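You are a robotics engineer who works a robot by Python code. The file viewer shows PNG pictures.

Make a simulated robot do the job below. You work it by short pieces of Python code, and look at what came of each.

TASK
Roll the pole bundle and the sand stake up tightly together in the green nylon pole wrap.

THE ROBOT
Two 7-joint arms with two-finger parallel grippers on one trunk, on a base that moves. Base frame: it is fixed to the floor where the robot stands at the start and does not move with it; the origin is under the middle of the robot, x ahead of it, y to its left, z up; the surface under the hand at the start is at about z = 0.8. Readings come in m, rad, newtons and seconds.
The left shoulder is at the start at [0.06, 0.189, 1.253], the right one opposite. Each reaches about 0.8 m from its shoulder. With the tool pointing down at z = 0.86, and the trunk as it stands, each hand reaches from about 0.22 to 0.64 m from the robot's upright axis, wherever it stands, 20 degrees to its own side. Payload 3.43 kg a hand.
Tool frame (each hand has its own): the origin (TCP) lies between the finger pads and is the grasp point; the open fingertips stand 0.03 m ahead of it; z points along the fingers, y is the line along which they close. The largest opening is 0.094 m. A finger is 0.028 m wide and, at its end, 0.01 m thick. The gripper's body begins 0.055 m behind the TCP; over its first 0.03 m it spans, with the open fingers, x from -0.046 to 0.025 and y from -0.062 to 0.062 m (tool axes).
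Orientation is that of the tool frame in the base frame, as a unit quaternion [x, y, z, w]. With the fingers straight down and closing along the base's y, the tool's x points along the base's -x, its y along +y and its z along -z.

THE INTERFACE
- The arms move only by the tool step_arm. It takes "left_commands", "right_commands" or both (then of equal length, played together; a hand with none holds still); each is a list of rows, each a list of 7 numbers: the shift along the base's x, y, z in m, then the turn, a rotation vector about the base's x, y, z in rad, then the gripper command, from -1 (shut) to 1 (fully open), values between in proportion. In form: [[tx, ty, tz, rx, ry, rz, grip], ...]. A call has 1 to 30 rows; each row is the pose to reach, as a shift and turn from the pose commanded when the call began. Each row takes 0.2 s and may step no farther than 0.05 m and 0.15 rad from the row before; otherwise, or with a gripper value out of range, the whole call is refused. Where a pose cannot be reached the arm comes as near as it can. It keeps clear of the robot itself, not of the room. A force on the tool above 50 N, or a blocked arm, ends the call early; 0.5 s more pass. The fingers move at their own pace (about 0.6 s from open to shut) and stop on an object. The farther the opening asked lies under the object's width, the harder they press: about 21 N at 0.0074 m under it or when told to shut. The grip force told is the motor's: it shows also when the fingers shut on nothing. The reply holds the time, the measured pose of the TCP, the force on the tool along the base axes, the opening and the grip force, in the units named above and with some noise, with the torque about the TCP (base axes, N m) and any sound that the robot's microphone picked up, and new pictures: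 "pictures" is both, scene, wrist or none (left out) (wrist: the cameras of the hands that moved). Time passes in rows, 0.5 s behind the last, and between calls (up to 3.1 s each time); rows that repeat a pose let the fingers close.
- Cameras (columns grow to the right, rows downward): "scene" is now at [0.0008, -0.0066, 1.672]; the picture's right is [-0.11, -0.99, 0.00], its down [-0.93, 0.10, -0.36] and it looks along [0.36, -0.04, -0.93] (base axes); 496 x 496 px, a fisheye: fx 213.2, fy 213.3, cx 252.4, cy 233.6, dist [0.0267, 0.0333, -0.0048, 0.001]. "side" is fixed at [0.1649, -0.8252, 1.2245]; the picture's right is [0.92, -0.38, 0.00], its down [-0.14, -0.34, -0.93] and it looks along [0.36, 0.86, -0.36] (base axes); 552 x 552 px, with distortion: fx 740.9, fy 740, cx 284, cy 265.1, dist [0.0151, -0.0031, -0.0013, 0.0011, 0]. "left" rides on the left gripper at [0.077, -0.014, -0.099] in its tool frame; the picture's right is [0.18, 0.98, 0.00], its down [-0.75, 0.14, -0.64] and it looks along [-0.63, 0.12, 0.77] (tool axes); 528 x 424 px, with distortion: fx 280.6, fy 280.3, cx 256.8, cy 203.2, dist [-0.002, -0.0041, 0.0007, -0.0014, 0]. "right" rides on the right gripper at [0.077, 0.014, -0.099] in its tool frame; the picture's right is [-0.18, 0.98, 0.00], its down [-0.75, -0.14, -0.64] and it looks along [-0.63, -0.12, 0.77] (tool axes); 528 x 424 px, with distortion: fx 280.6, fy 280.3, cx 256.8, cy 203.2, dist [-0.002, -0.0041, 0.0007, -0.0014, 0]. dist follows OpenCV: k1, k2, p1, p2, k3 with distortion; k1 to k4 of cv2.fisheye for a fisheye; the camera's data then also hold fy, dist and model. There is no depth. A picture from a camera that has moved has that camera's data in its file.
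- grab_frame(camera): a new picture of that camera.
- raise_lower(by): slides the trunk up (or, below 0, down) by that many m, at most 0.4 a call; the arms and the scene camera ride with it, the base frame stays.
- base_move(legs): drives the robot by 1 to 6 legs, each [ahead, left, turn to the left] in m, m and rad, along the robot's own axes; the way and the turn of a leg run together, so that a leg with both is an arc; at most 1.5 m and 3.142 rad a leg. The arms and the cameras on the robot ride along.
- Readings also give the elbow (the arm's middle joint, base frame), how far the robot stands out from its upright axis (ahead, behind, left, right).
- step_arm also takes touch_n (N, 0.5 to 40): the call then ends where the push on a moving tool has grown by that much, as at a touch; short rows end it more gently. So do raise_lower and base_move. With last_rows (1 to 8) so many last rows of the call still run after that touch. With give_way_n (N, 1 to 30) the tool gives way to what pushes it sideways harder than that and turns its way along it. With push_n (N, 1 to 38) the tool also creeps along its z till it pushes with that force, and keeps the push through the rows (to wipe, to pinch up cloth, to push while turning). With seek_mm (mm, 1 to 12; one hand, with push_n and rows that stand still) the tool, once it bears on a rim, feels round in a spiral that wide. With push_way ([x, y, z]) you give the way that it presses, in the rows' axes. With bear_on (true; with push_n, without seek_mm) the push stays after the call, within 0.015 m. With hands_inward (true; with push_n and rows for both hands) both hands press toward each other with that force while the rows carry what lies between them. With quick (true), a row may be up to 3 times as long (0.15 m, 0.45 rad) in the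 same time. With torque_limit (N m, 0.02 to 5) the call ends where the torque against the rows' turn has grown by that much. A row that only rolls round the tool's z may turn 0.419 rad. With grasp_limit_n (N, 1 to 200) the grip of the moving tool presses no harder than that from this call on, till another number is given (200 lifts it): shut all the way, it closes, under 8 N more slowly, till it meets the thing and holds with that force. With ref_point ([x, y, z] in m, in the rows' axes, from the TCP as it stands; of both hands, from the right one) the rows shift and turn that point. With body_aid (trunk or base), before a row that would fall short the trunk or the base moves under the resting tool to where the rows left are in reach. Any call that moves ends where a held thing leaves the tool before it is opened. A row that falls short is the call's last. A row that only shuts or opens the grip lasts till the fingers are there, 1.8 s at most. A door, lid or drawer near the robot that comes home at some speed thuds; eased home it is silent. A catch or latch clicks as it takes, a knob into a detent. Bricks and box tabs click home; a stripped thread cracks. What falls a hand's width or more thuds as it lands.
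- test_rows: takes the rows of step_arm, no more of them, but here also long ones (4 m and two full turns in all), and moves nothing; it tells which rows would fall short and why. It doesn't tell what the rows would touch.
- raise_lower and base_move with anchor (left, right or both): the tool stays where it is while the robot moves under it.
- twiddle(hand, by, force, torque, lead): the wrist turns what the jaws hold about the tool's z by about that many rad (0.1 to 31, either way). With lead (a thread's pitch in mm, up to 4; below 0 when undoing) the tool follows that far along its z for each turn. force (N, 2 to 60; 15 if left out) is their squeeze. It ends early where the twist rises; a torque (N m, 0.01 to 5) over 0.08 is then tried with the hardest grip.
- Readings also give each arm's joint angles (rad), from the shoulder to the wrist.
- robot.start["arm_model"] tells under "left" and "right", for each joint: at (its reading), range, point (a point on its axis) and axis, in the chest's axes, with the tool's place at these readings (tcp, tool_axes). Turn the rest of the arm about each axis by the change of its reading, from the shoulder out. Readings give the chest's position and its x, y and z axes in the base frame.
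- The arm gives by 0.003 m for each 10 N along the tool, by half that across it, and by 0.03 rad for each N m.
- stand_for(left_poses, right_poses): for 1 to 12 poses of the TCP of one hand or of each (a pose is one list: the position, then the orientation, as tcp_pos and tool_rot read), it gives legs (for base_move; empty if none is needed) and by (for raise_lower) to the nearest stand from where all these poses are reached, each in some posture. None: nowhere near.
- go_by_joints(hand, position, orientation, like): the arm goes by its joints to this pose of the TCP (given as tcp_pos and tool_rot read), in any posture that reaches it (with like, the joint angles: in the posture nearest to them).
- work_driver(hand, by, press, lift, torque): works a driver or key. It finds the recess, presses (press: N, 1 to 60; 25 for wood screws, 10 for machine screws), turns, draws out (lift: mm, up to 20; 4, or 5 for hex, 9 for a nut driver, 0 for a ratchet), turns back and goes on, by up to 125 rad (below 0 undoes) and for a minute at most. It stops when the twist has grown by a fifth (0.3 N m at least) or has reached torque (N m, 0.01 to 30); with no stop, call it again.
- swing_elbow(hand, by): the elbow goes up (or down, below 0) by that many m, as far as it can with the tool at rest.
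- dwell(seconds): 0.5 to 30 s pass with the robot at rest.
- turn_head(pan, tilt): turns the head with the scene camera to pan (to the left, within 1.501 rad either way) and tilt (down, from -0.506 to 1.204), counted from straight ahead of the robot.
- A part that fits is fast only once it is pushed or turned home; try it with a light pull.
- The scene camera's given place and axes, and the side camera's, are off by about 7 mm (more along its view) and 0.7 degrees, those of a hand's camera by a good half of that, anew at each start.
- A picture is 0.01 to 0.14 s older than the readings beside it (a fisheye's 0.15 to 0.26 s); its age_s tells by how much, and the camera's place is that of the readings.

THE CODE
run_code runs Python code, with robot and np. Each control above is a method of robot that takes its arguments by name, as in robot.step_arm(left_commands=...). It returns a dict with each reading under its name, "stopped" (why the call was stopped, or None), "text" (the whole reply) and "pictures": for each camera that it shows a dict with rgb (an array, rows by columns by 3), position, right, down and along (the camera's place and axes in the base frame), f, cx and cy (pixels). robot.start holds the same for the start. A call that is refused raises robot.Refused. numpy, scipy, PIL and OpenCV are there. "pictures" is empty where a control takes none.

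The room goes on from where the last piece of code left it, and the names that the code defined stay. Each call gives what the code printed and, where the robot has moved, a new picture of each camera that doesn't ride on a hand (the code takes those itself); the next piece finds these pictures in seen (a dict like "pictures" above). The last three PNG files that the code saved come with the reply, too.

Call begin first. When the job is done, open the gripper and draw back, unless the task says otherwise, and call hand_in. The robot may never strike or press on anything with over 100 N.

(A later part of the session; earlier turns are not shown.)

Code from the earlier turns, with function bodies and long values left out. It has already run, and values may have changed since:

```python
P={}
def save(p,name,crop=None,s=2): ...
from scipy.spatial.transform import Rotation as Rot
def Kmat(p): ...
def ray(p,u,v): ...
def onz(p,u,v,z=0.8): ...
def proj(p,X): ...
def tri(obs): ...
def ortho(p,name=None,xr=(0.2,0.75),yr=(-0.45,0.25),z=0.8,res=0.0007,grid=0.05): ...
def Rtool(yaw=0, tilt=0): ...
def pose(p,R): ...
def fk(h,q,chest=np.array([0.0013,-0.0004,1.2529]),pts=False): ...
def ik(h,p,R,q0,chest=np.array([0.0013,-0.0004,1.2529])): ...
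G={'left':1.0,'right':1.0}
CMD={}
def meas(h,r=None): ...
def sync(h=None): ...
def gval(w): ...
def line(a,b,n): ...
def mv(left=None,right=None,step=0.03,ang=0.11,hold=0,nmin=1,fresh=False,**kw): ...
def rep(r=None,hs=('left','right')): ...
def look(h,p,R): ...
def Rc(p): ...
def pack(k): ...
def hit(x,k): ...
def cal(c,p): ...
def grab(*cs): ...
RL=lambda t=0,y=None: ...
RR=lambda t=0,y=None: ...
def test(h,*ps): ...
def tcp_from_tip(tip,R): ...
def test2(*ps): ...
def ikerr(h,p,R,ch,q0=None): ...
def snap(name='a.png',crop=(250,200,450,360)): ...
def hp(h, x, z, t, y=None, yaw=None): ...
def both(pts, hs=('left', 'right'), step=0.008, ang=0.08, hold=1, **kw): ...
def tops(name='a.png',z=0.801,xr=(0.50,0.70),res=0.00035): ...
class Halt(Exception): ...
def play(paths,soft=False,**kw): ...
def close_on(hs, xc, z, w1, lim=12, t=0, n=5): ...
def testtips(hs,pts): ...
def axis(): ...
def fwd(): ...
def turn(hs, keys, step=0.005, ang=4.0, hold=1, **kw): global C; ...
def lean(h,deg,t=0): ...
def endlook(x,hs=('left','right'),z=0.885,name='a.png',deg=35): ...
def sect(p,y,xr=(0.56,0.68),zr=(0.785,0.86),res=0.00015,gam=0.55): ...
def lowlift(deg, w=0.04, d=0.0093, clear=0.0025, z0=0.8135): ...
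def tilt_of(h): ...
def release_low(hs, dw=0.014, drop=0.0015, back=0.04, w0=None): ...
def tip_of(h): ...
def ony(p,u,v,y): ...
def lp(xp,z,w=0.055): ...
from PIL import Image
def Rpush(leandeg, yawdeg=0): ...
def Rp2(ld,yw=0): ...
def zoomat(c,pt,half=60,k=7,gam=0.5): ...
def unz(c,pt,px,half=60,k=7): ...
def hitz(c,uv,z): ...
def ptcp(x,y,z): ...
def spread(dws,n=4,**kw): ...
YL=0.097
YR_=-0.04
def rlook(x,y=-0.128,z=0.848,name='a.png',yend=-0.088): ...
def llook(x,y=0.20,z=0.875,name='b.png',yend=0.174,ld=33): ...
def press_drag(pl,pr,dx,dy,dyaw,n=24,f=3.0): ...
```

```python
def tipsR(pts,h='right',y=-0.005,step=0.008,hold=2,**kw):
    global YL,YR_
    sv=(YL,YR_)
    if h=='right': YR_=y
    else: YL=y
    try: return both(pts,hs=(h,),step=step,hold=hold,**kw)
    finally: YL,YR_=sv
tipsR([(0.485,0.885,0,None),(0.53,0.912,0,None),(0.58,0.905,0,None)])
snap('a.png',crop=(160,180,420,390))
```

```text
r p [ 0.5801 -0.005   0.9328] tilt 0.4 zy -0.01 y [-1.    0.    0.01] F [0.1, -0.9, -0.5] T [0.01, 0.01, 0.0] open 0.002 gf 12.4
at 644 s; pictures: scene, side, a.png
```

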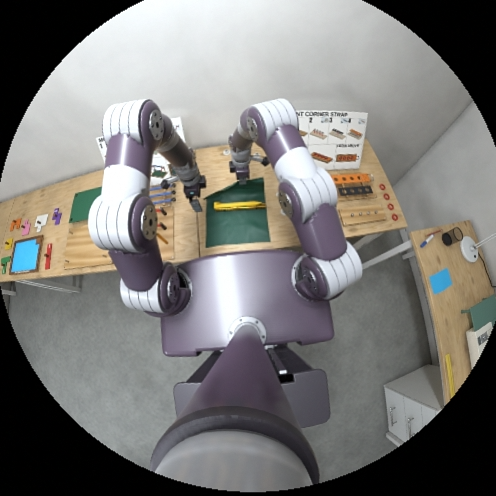

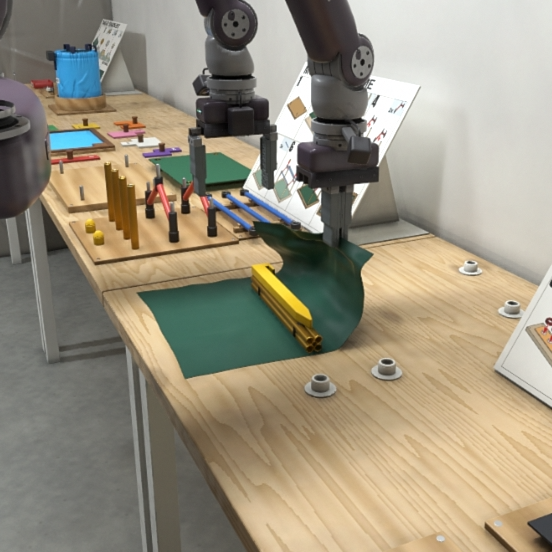

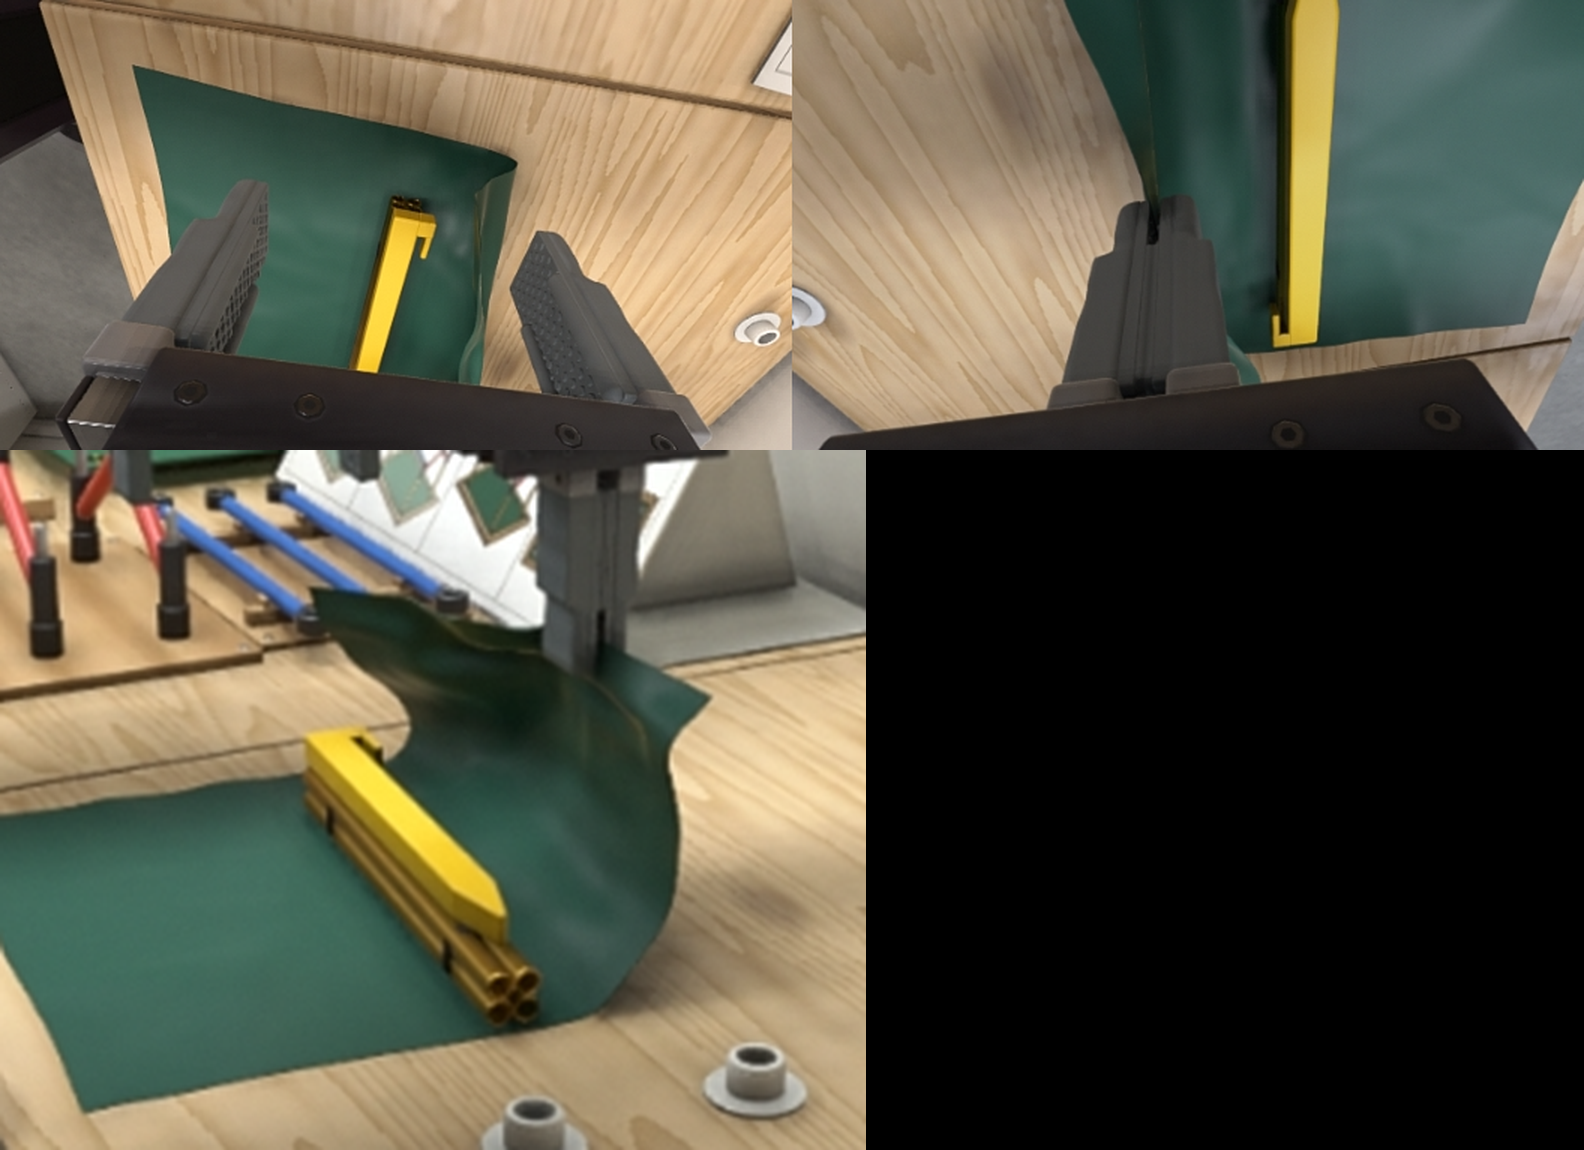

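```python
tipsR([(0.62,0.872,0,None),(0.645,0.83,0,None),(0.652,0.808,0,None)],hold=4)
snap('a.png',crop=(160,180,460,390))
```

```text
r p [ 0.6513 -0.0046  0.8367] tilt 0.3 zy -0.01 y [-1.    0.    0.01] F [-0.3, -0.7, 0.4] T [0.03, 0.01, -0.04] open 0.002 gf 12.8
at 648 s; pictures: scene, side, a.png
```

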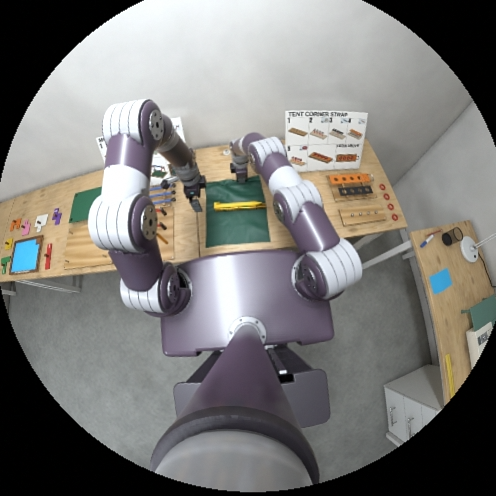

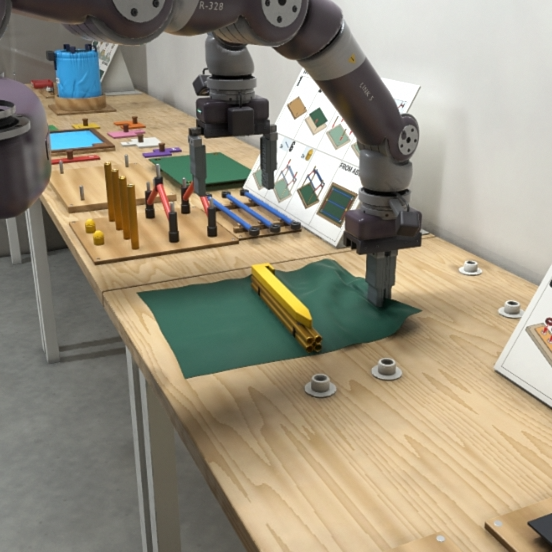

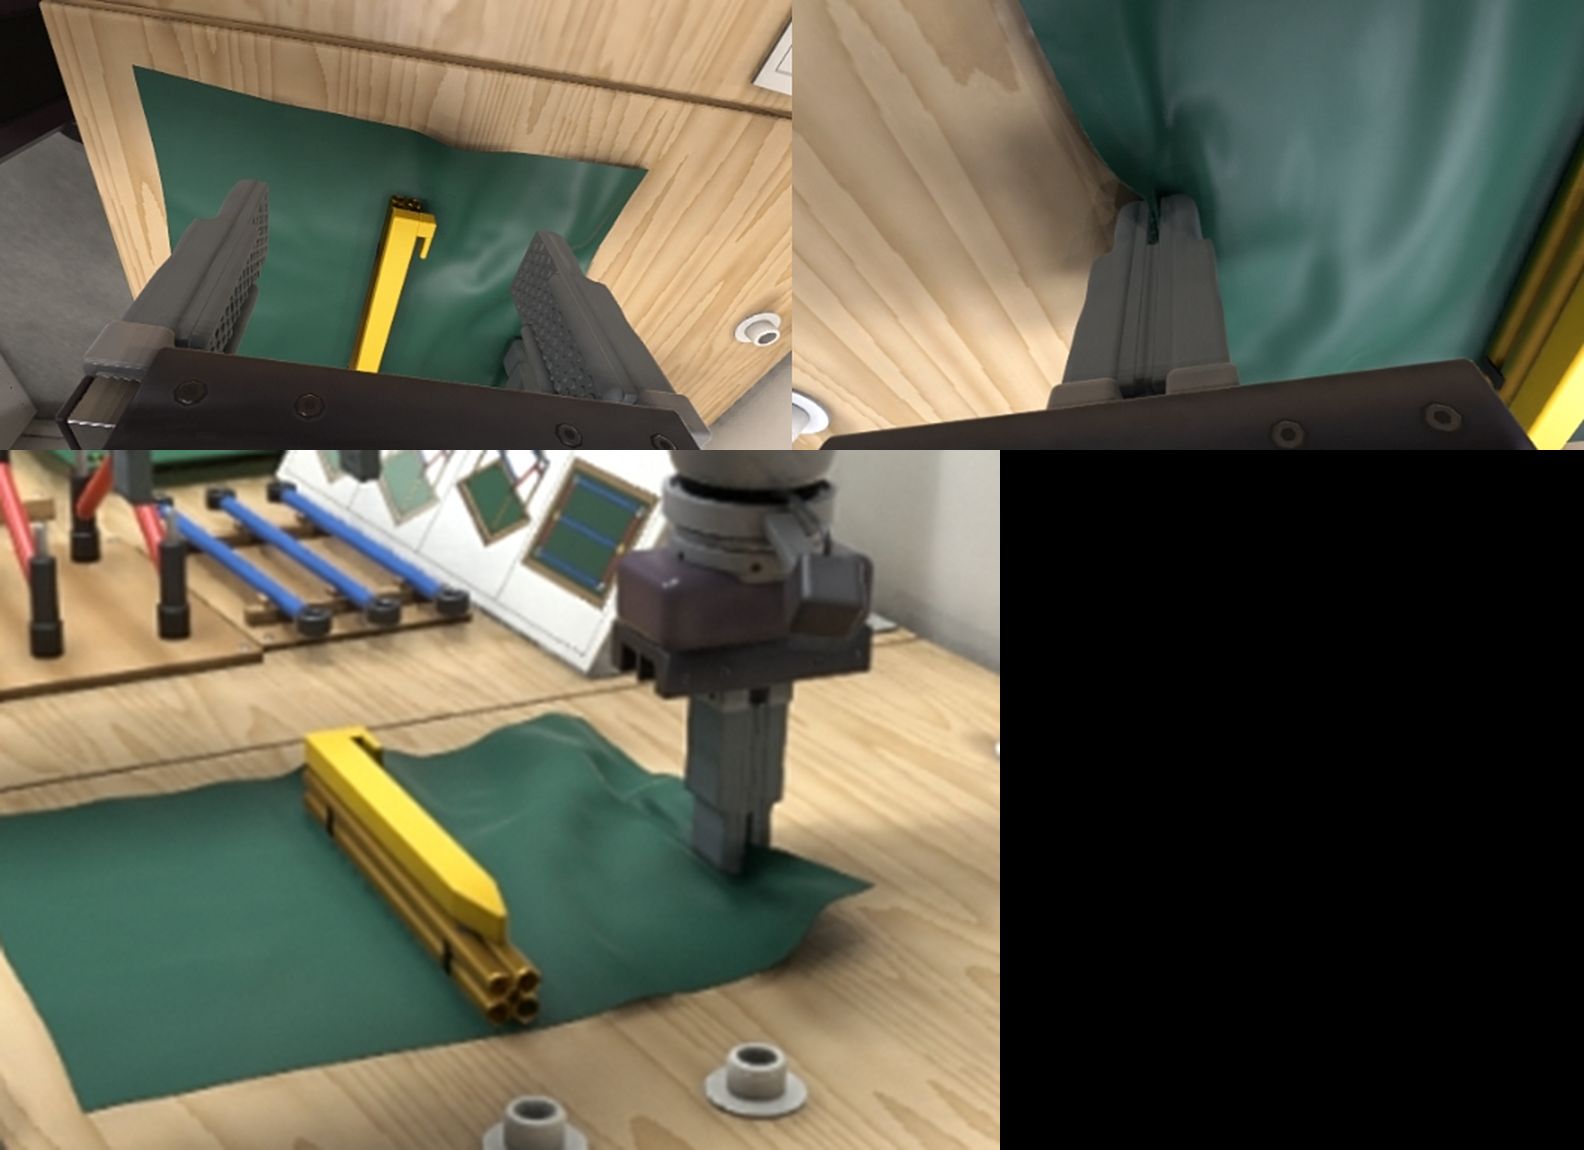

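```python
mv(right=(None,None,gval(0.02)),hold=4,verbose=False)
mv(right=([0.651,-0.005,0.89],None,None),step=0.008,verbose=False)
mv(left=([0.56,0.14,0.96],RL(),1),right=([0.56,-0.07,0.96],RR(),1),step=0.015,hold=3)
grab('left','right'); tops('a.png',xr=(0.42,0.70))
Image.fromarray(np.vstack([ortho(P[c],xr=(0.48,0.56),yr=(-0.12,0.18),res=0.0002,grid=0.01,z=0.837) for c in('left','right')]+[ortho(P[c],xr=(0.48,0.56),yr=(-0.12,0.18),res=0.0002,grid=0.01,z=0.8185) for c in('left','right')])).save('b.png')
```

```text
l p [0.56   0.1387 0.9596] tilt 0.1 zy -0.00 y [ 1.   -0.01 -0.  ] F [-0.8, 0.6, -0.7] T [0.02, 0.0, 0.0] open 0.094 gf 0.1
r p [ 0.5599 -0.0697  0.9578] tilt 0.3 zy -0.01 y [-1.   -0.    0.01] F [-0.8, 0.8, -0.4] T [-0.02, 0.03, 0.01] open 0.0935 gf 0.0
at 654 s; pictures: scene, side, a.png, b.png
```

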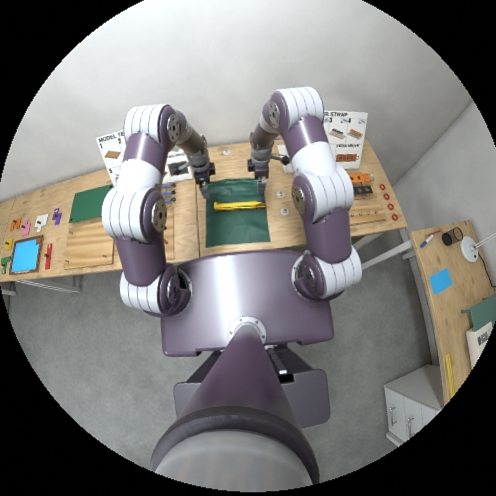

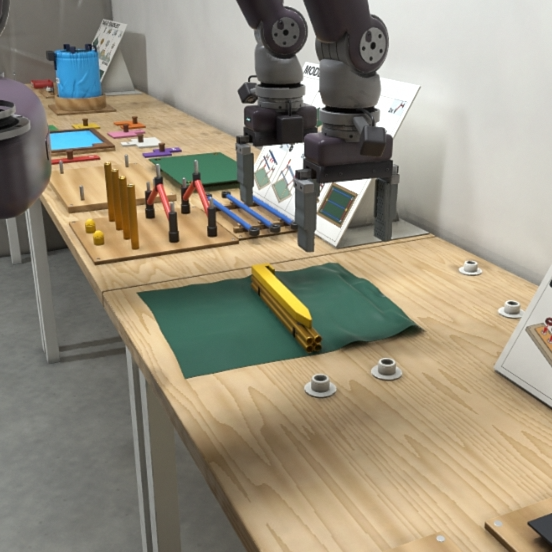

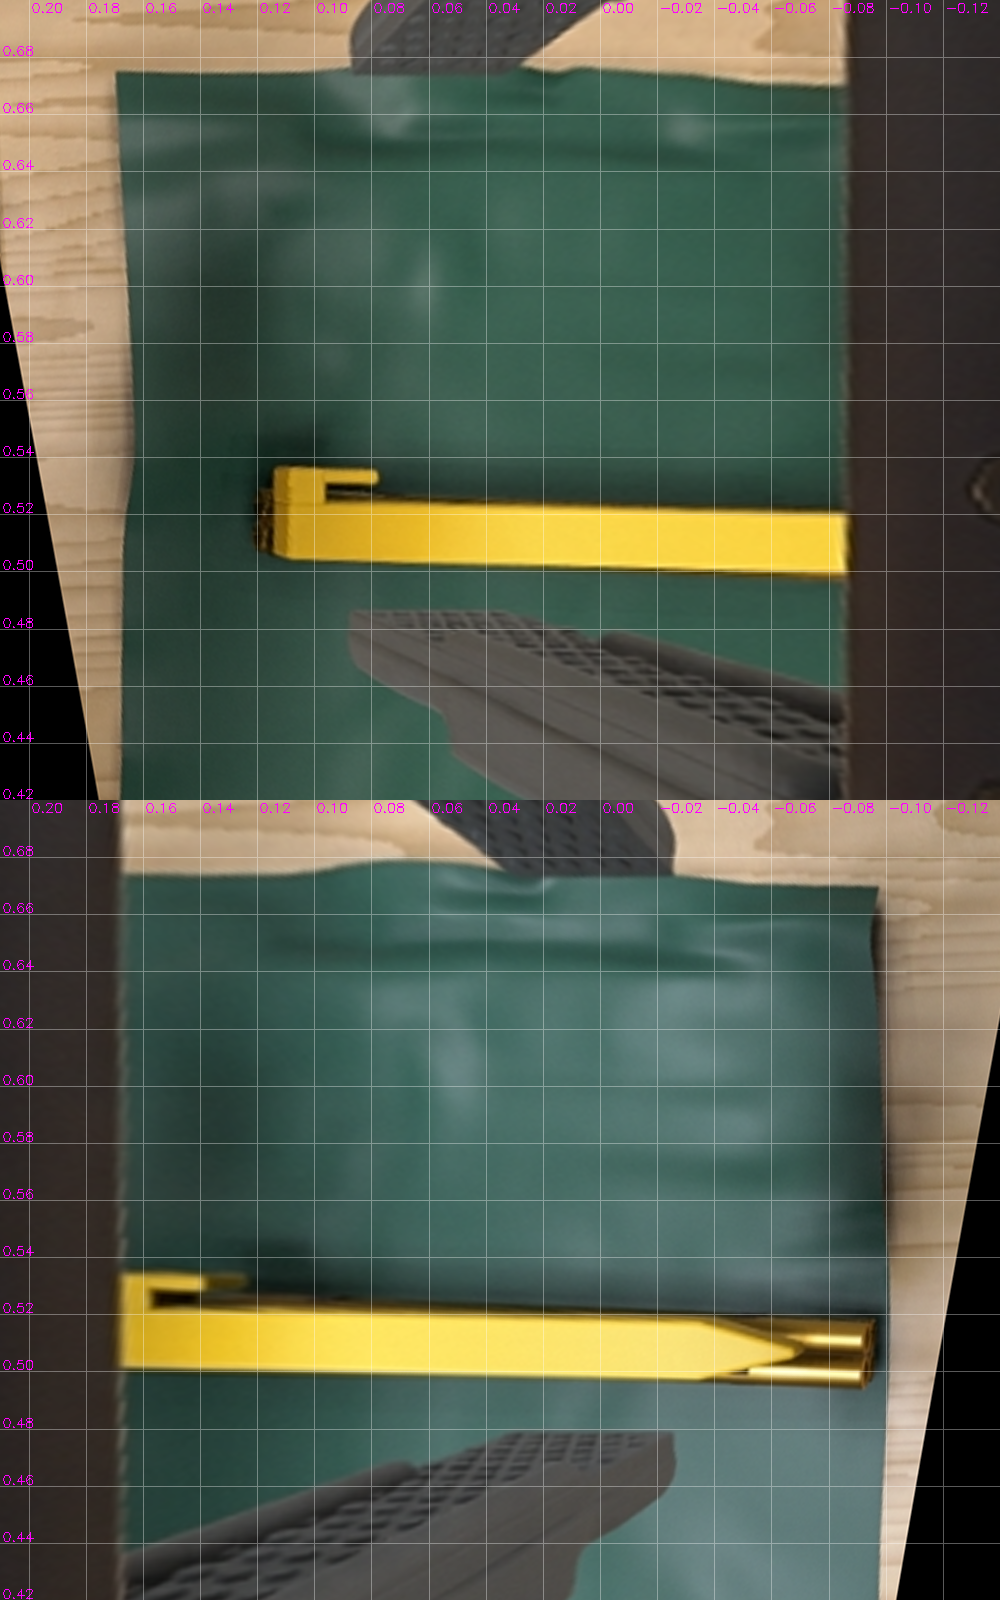

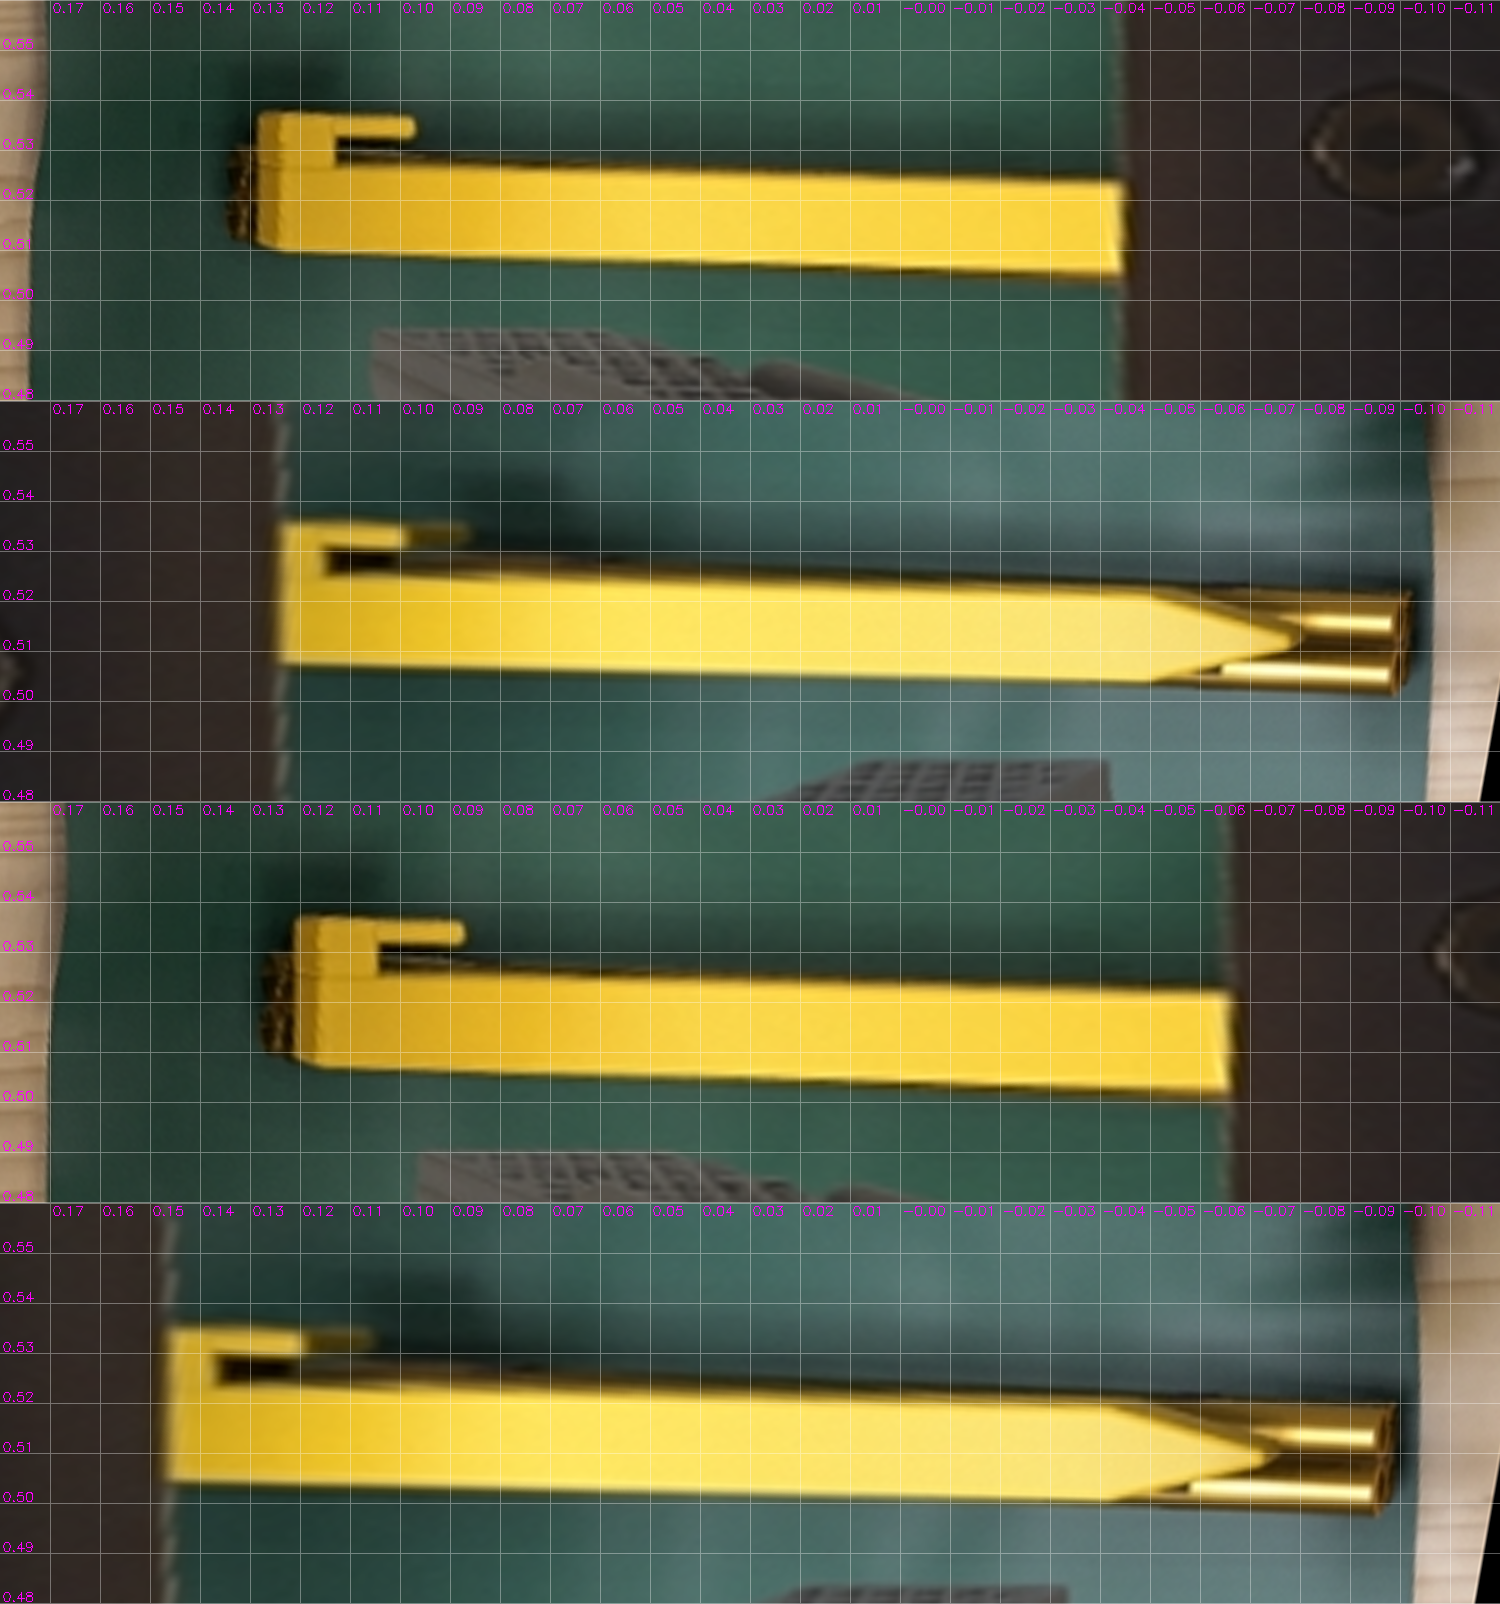

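```python
mv(right=([0.56,-0.12,0.96],RR(),1),step=0.015,verbose=False)
mv(left=([0.5135,0.018,0.90],RL(0,-2.4),gval(0.045)),step=0.015,hold=1,verbose=False)
mv(left=([0.5135,0.018,0.8355],None,None),step=0.008,hold=3)
mv(left=(None,None,gval(0.030)),hold=3,verbose=False)
mv(left=(None,None,-1),hold=6,grasp_limit_n=16)
mv(left=([0.5135,0.018,0.851],None,None),step=0.003,hold=2)
snap('a.png',crop=(200,220,440,380))
```

```text
l p [0.5146 0.0169 0.8348] tilt -0.2 zy -0.00 y [ 1.   -0.04  0.  ] F [0.1, -0.2, -0.6] T [-0.01, -0.01, 0.05] open 0.0449 gf 0.0
l p [0.5146 0.0167 0.835 ] tilt 0.2 zy 0.00 y [ 1.   -0.04 -0.  ] F [0.8, -0.2, 2.6] T [-0.04, 0.01, 0.01] open 0.0229 gf 14.0
l p [0.5146 0.0176 0.8504] tilt 0.2 zy 0.00 y [ 1.   -0.04 -0.  ] F [-0.4, 0.4, -1.3] T [0.01, 0.0, 0.0] open 0.0229 gf 14.5
at 666 s; pictures: scene, side, a.png
```

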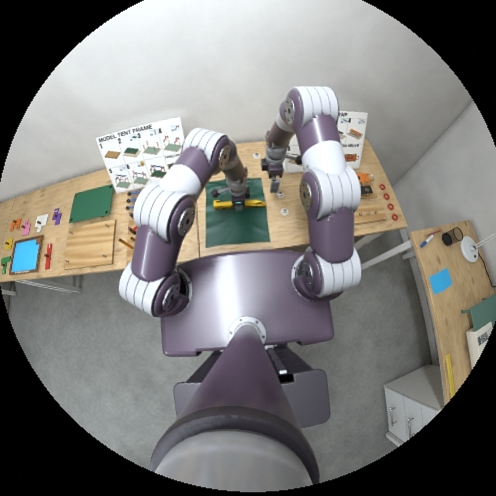

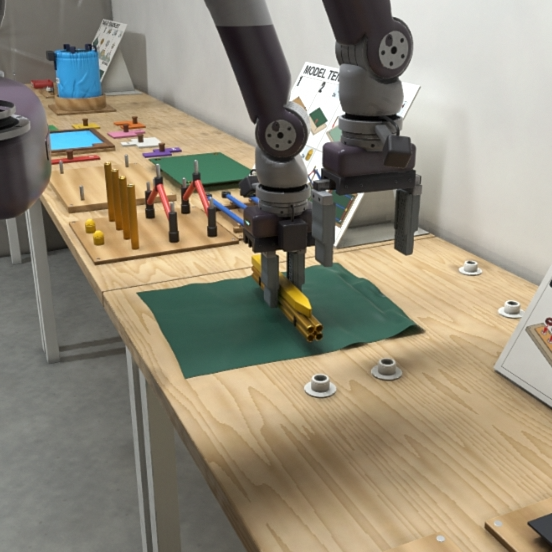

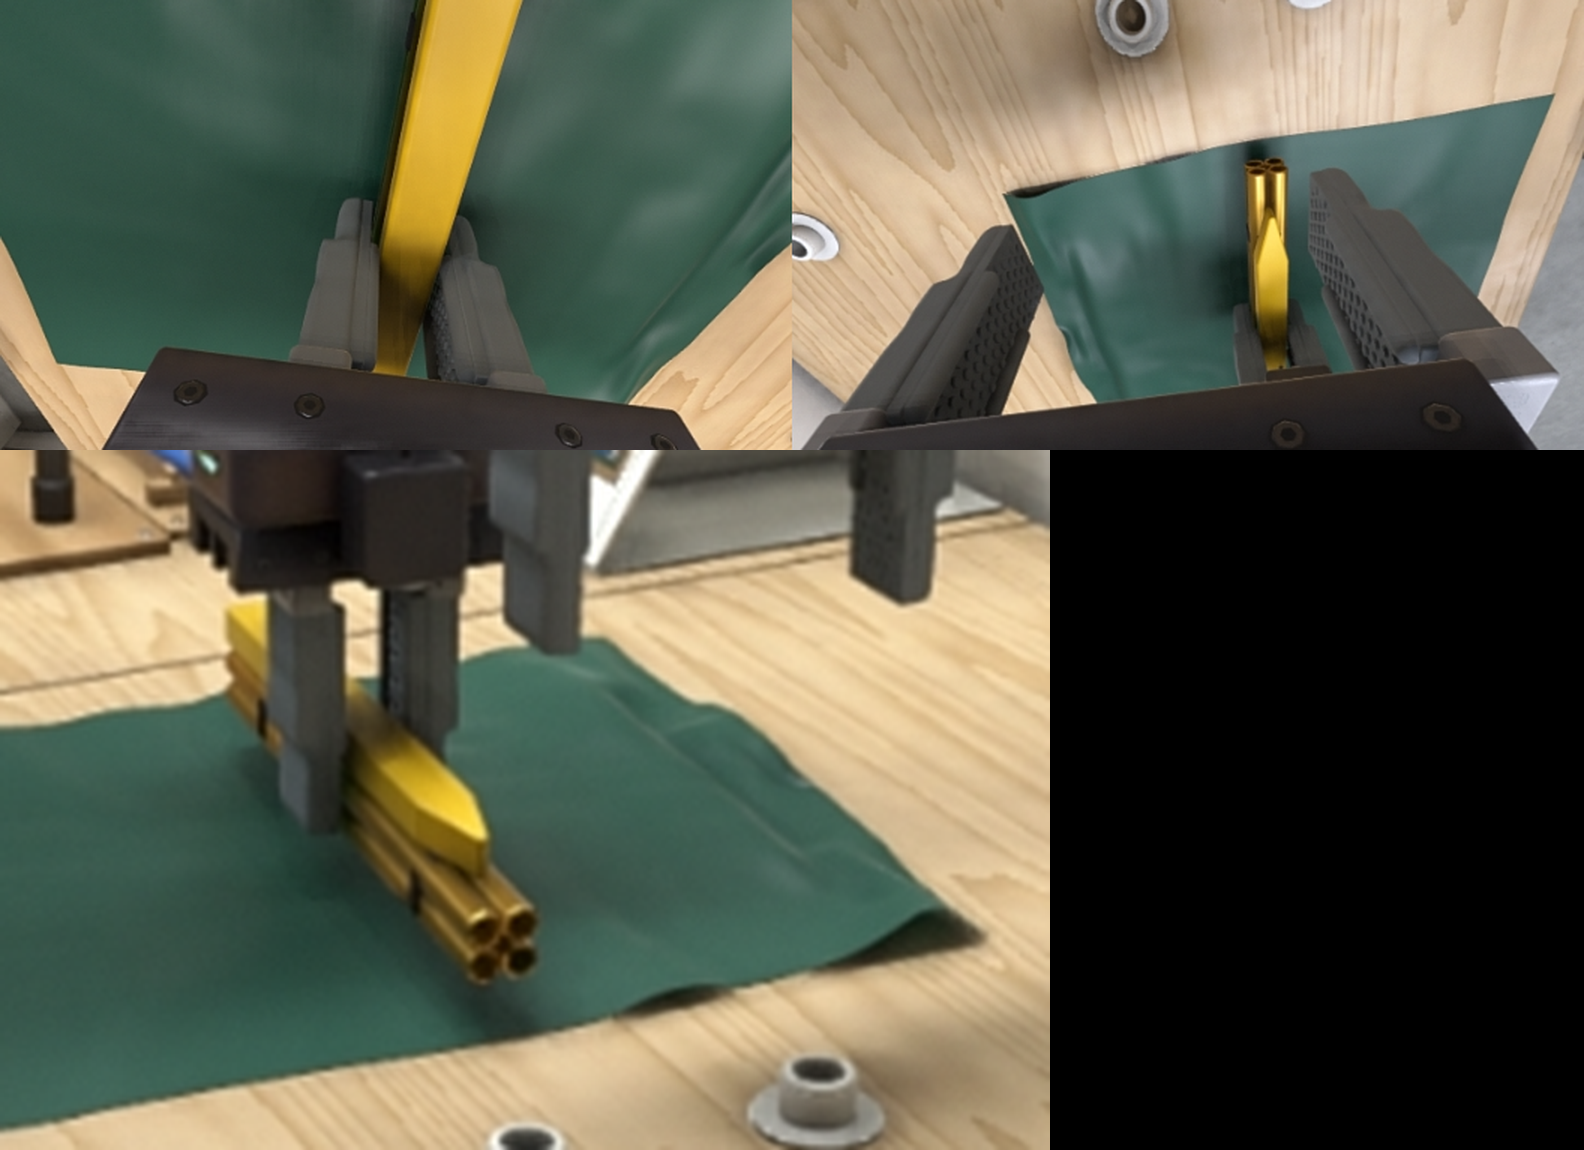

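```python
mv(left=([0.560,0.0385,0.851],RL(0,-0.7),None),step=0.003,hold=1,verbose=False)
mv(left=([0.560,0.0385,0.8352],None,None),step=0.002,hold=3)
mv(left=(None,None,gval(0.030)),hold=4,verbose=False)
mv(left=(None,None,gval(0.045)),hold=2,verbose=False)
mv(left=([0.560,0.0385,0.90],None,None),step=0.008,verbose=False)
mv(left=([0.58,0.15,0.96],RL(),1),right=([0.58,-0.07,0.96],RR(),1),step=0.015,hold=3)
grab('left','right'); tops('a.png',xr=(0.46,0.70))
Image.fromarray(np.vstack([ortho(P[c],xr=(0.52,0.60),yr=(-0.12,0.18),res=0.0002,grid=0.01,z=0.837) for c in('left','right')]+[ortho(P[c],xr=(0.52,0.60),yr=(-0.12,0.18),res=0.0002,grid=0.01,z=0.8185) for c in('left','right')])).save('b.png')
```

```text
l p [0.5621 0.0377 0.8351] tilt -0.2 zy -0.00 y [ 1.   -0.02  0.  ] F [-0.3, -0.5, 2.2] T [0.0, 0.05, -0.01] open 0.0229 gf 14.6
l p [0.5822 0.1502 0.9589] tilt -0.1 zy -0.00 y [ 1.   -0.01  0.  ] F [-0.3, -0.2, -0.2] T [0.0, 0.01, -0.01] open 0.094 gf 0.1
r p [ 0.5794 -0.0698  0.9575] tilt 0.3 zy -0.01 y [-1.   -0.    0.01] F [-0.6, 0.5, -0.8] T [-0.03, 0.01, -0.02] open 0.0935 gf 0.0
at 679 s; pictures: scene, side, a.png, b.png
```

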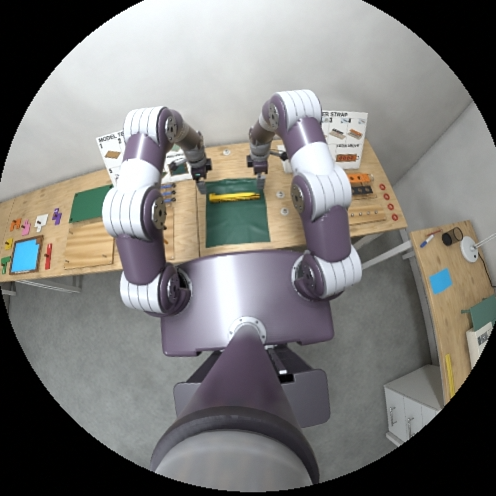

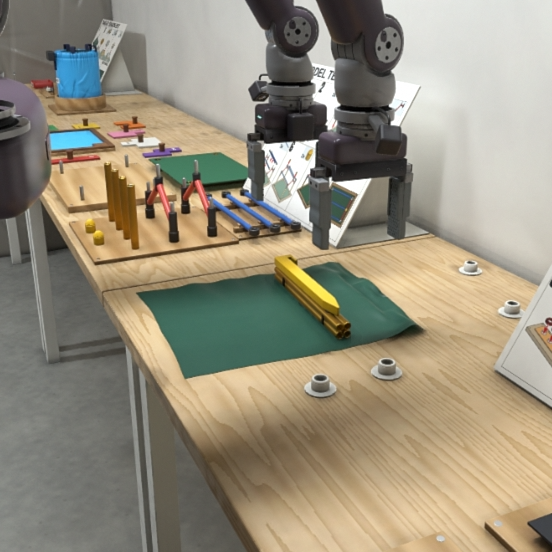

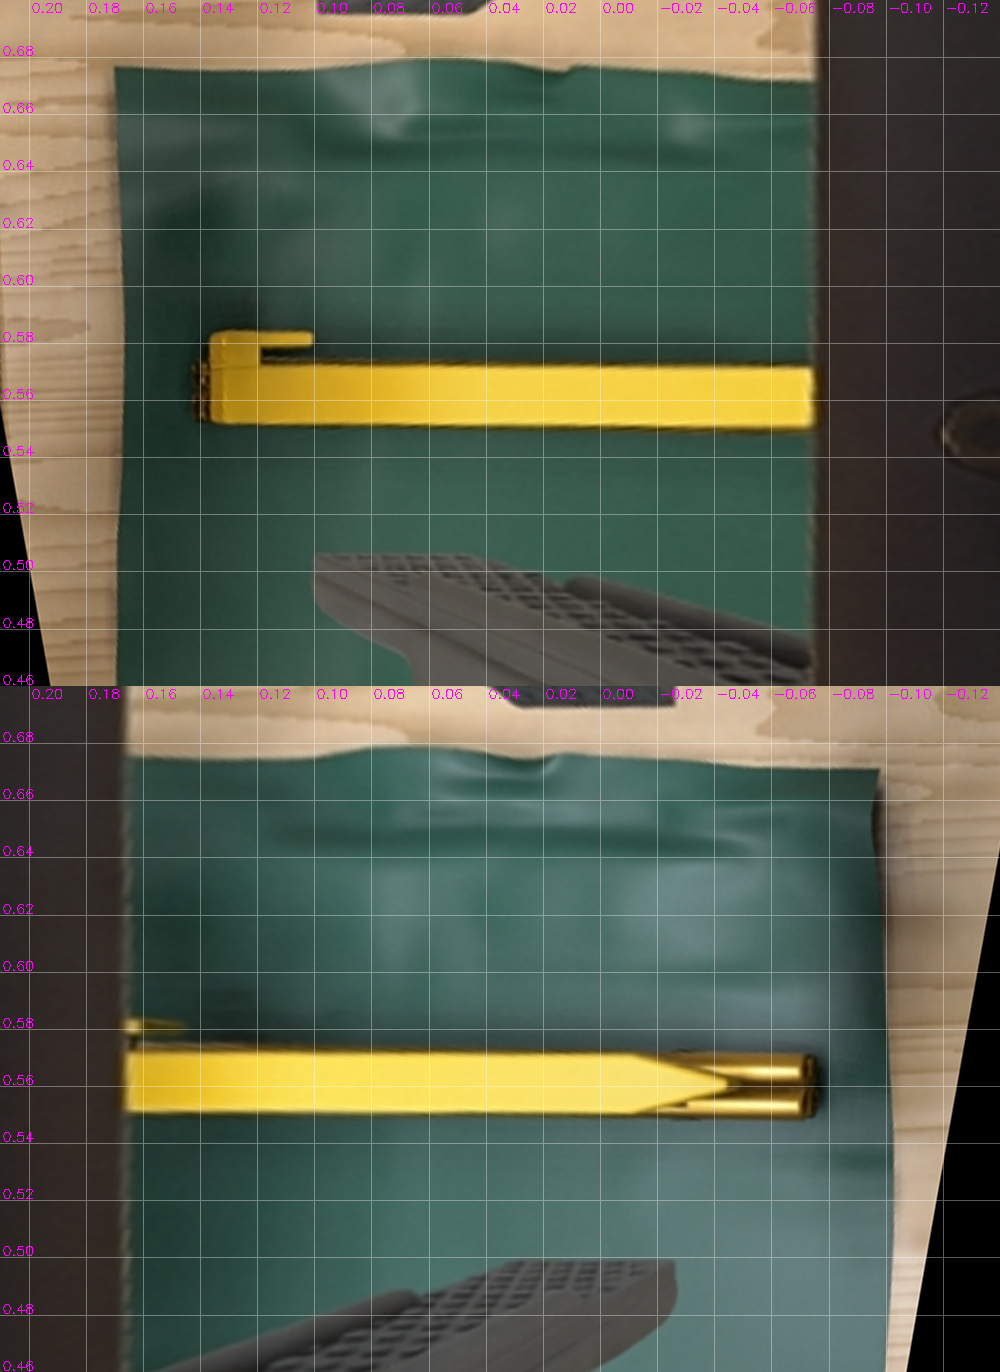

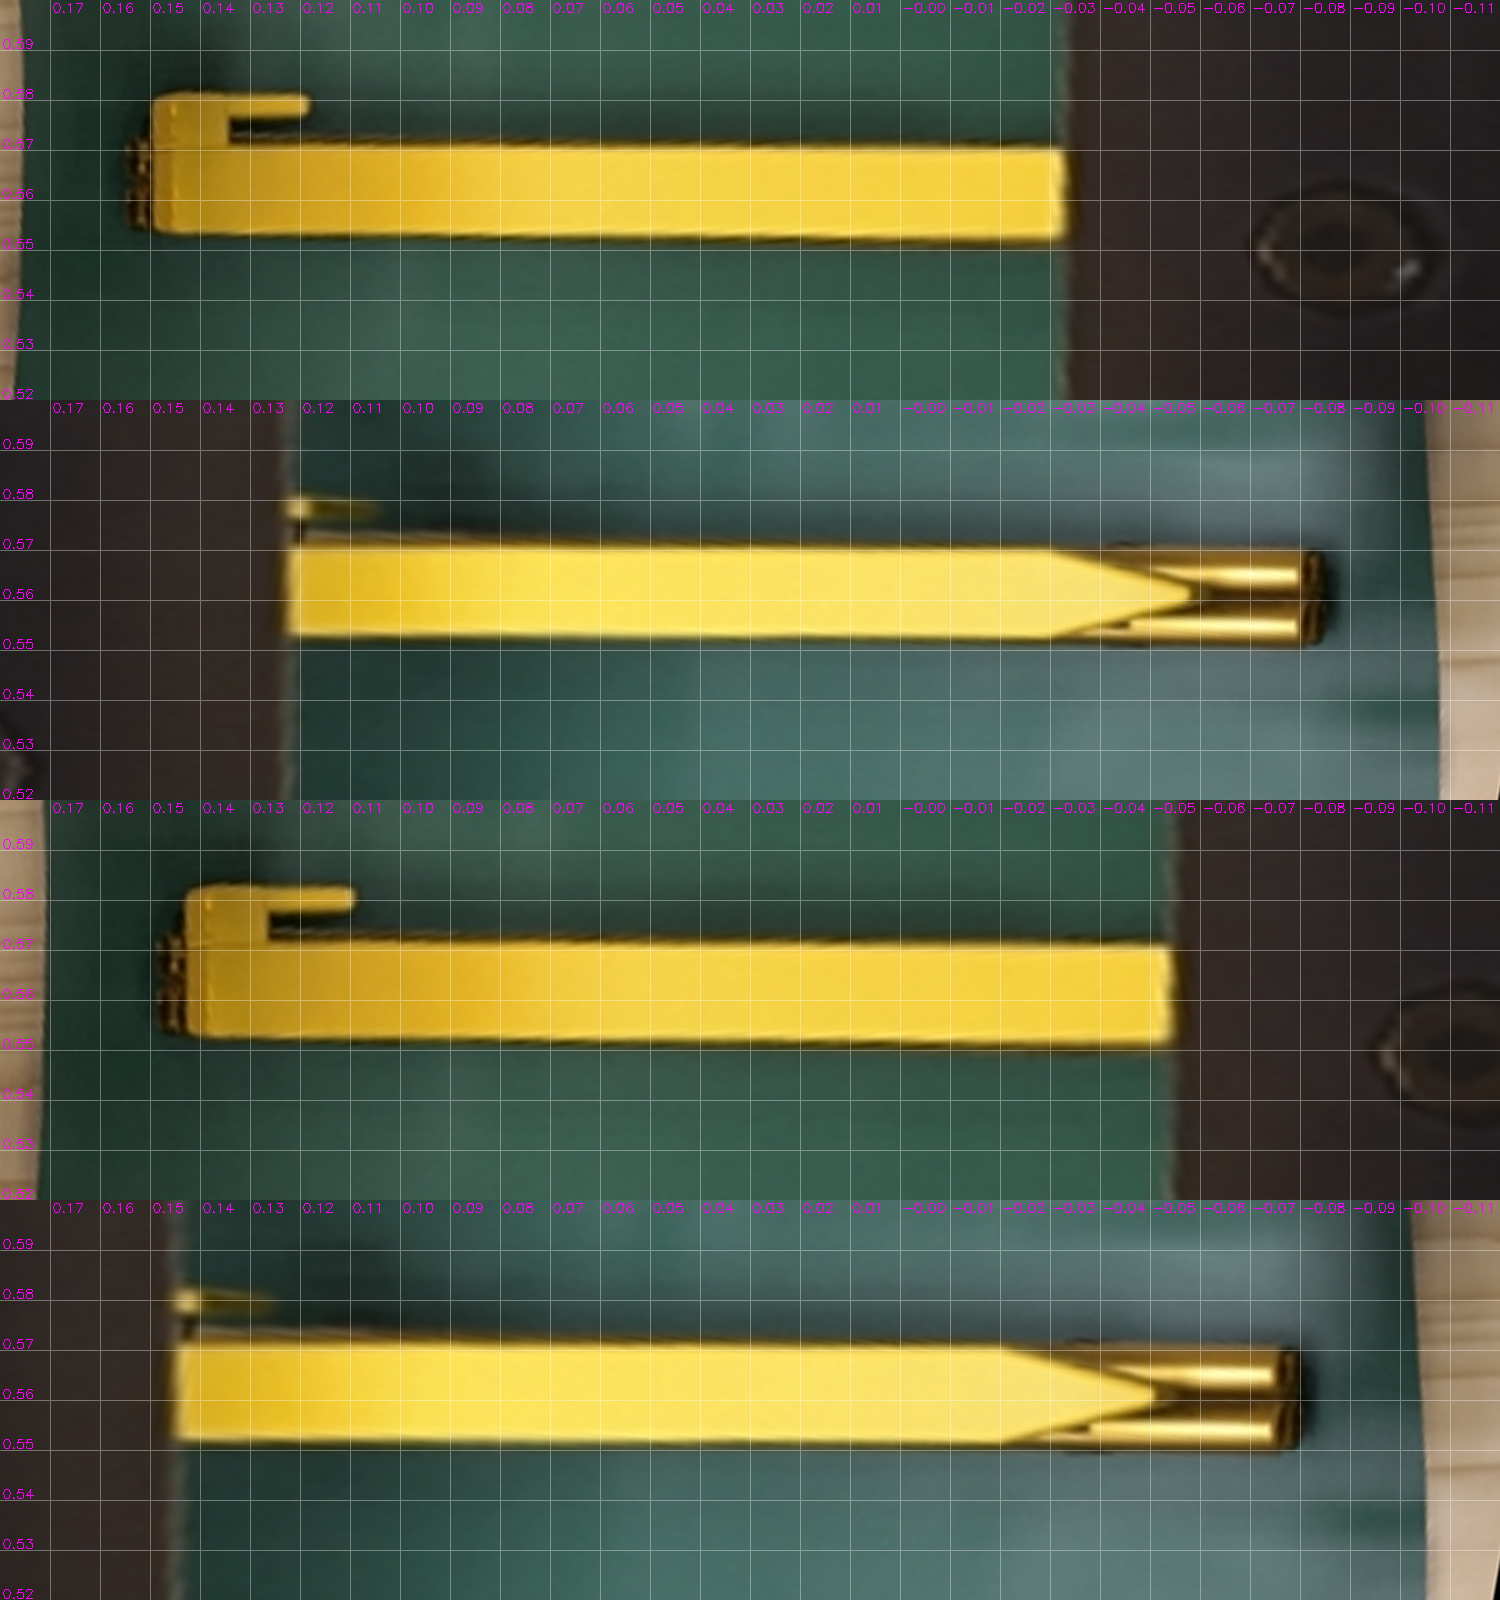

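```python
YAW=-0.6
mv(left=([0.56,0.15,0.95],RL(),1),right=([0.655,0.005,0.90],RR(-3),gval(0.030)),step=0.015,hold=1,verbose=False)
test('right',([0.668,0.005,0.86],RR(-1)),([0.668,0.005,0.833],RR(-1)))
mv(right=([0.668,0.005,0.865],RR(-1),None),step=0.008,hold=1,verbose=False)
mv(right=([0.668,0.005,0.835],RR(-1),None),step=0.005,hold=3)
snap('a.png',crop=(260,220,460,360))
```

```text
every row is in reach
r p [0.6671 0.0061 0.833 ] tilt -0.8 zy -0.01 y [-1.    0.01 -0.01] F [1.2, 0.3, -1.6] T [0.01, 0.01, 0.03] open 0.0299 gf 0.0
at 685 s; pictures: scene, side, a.png
```

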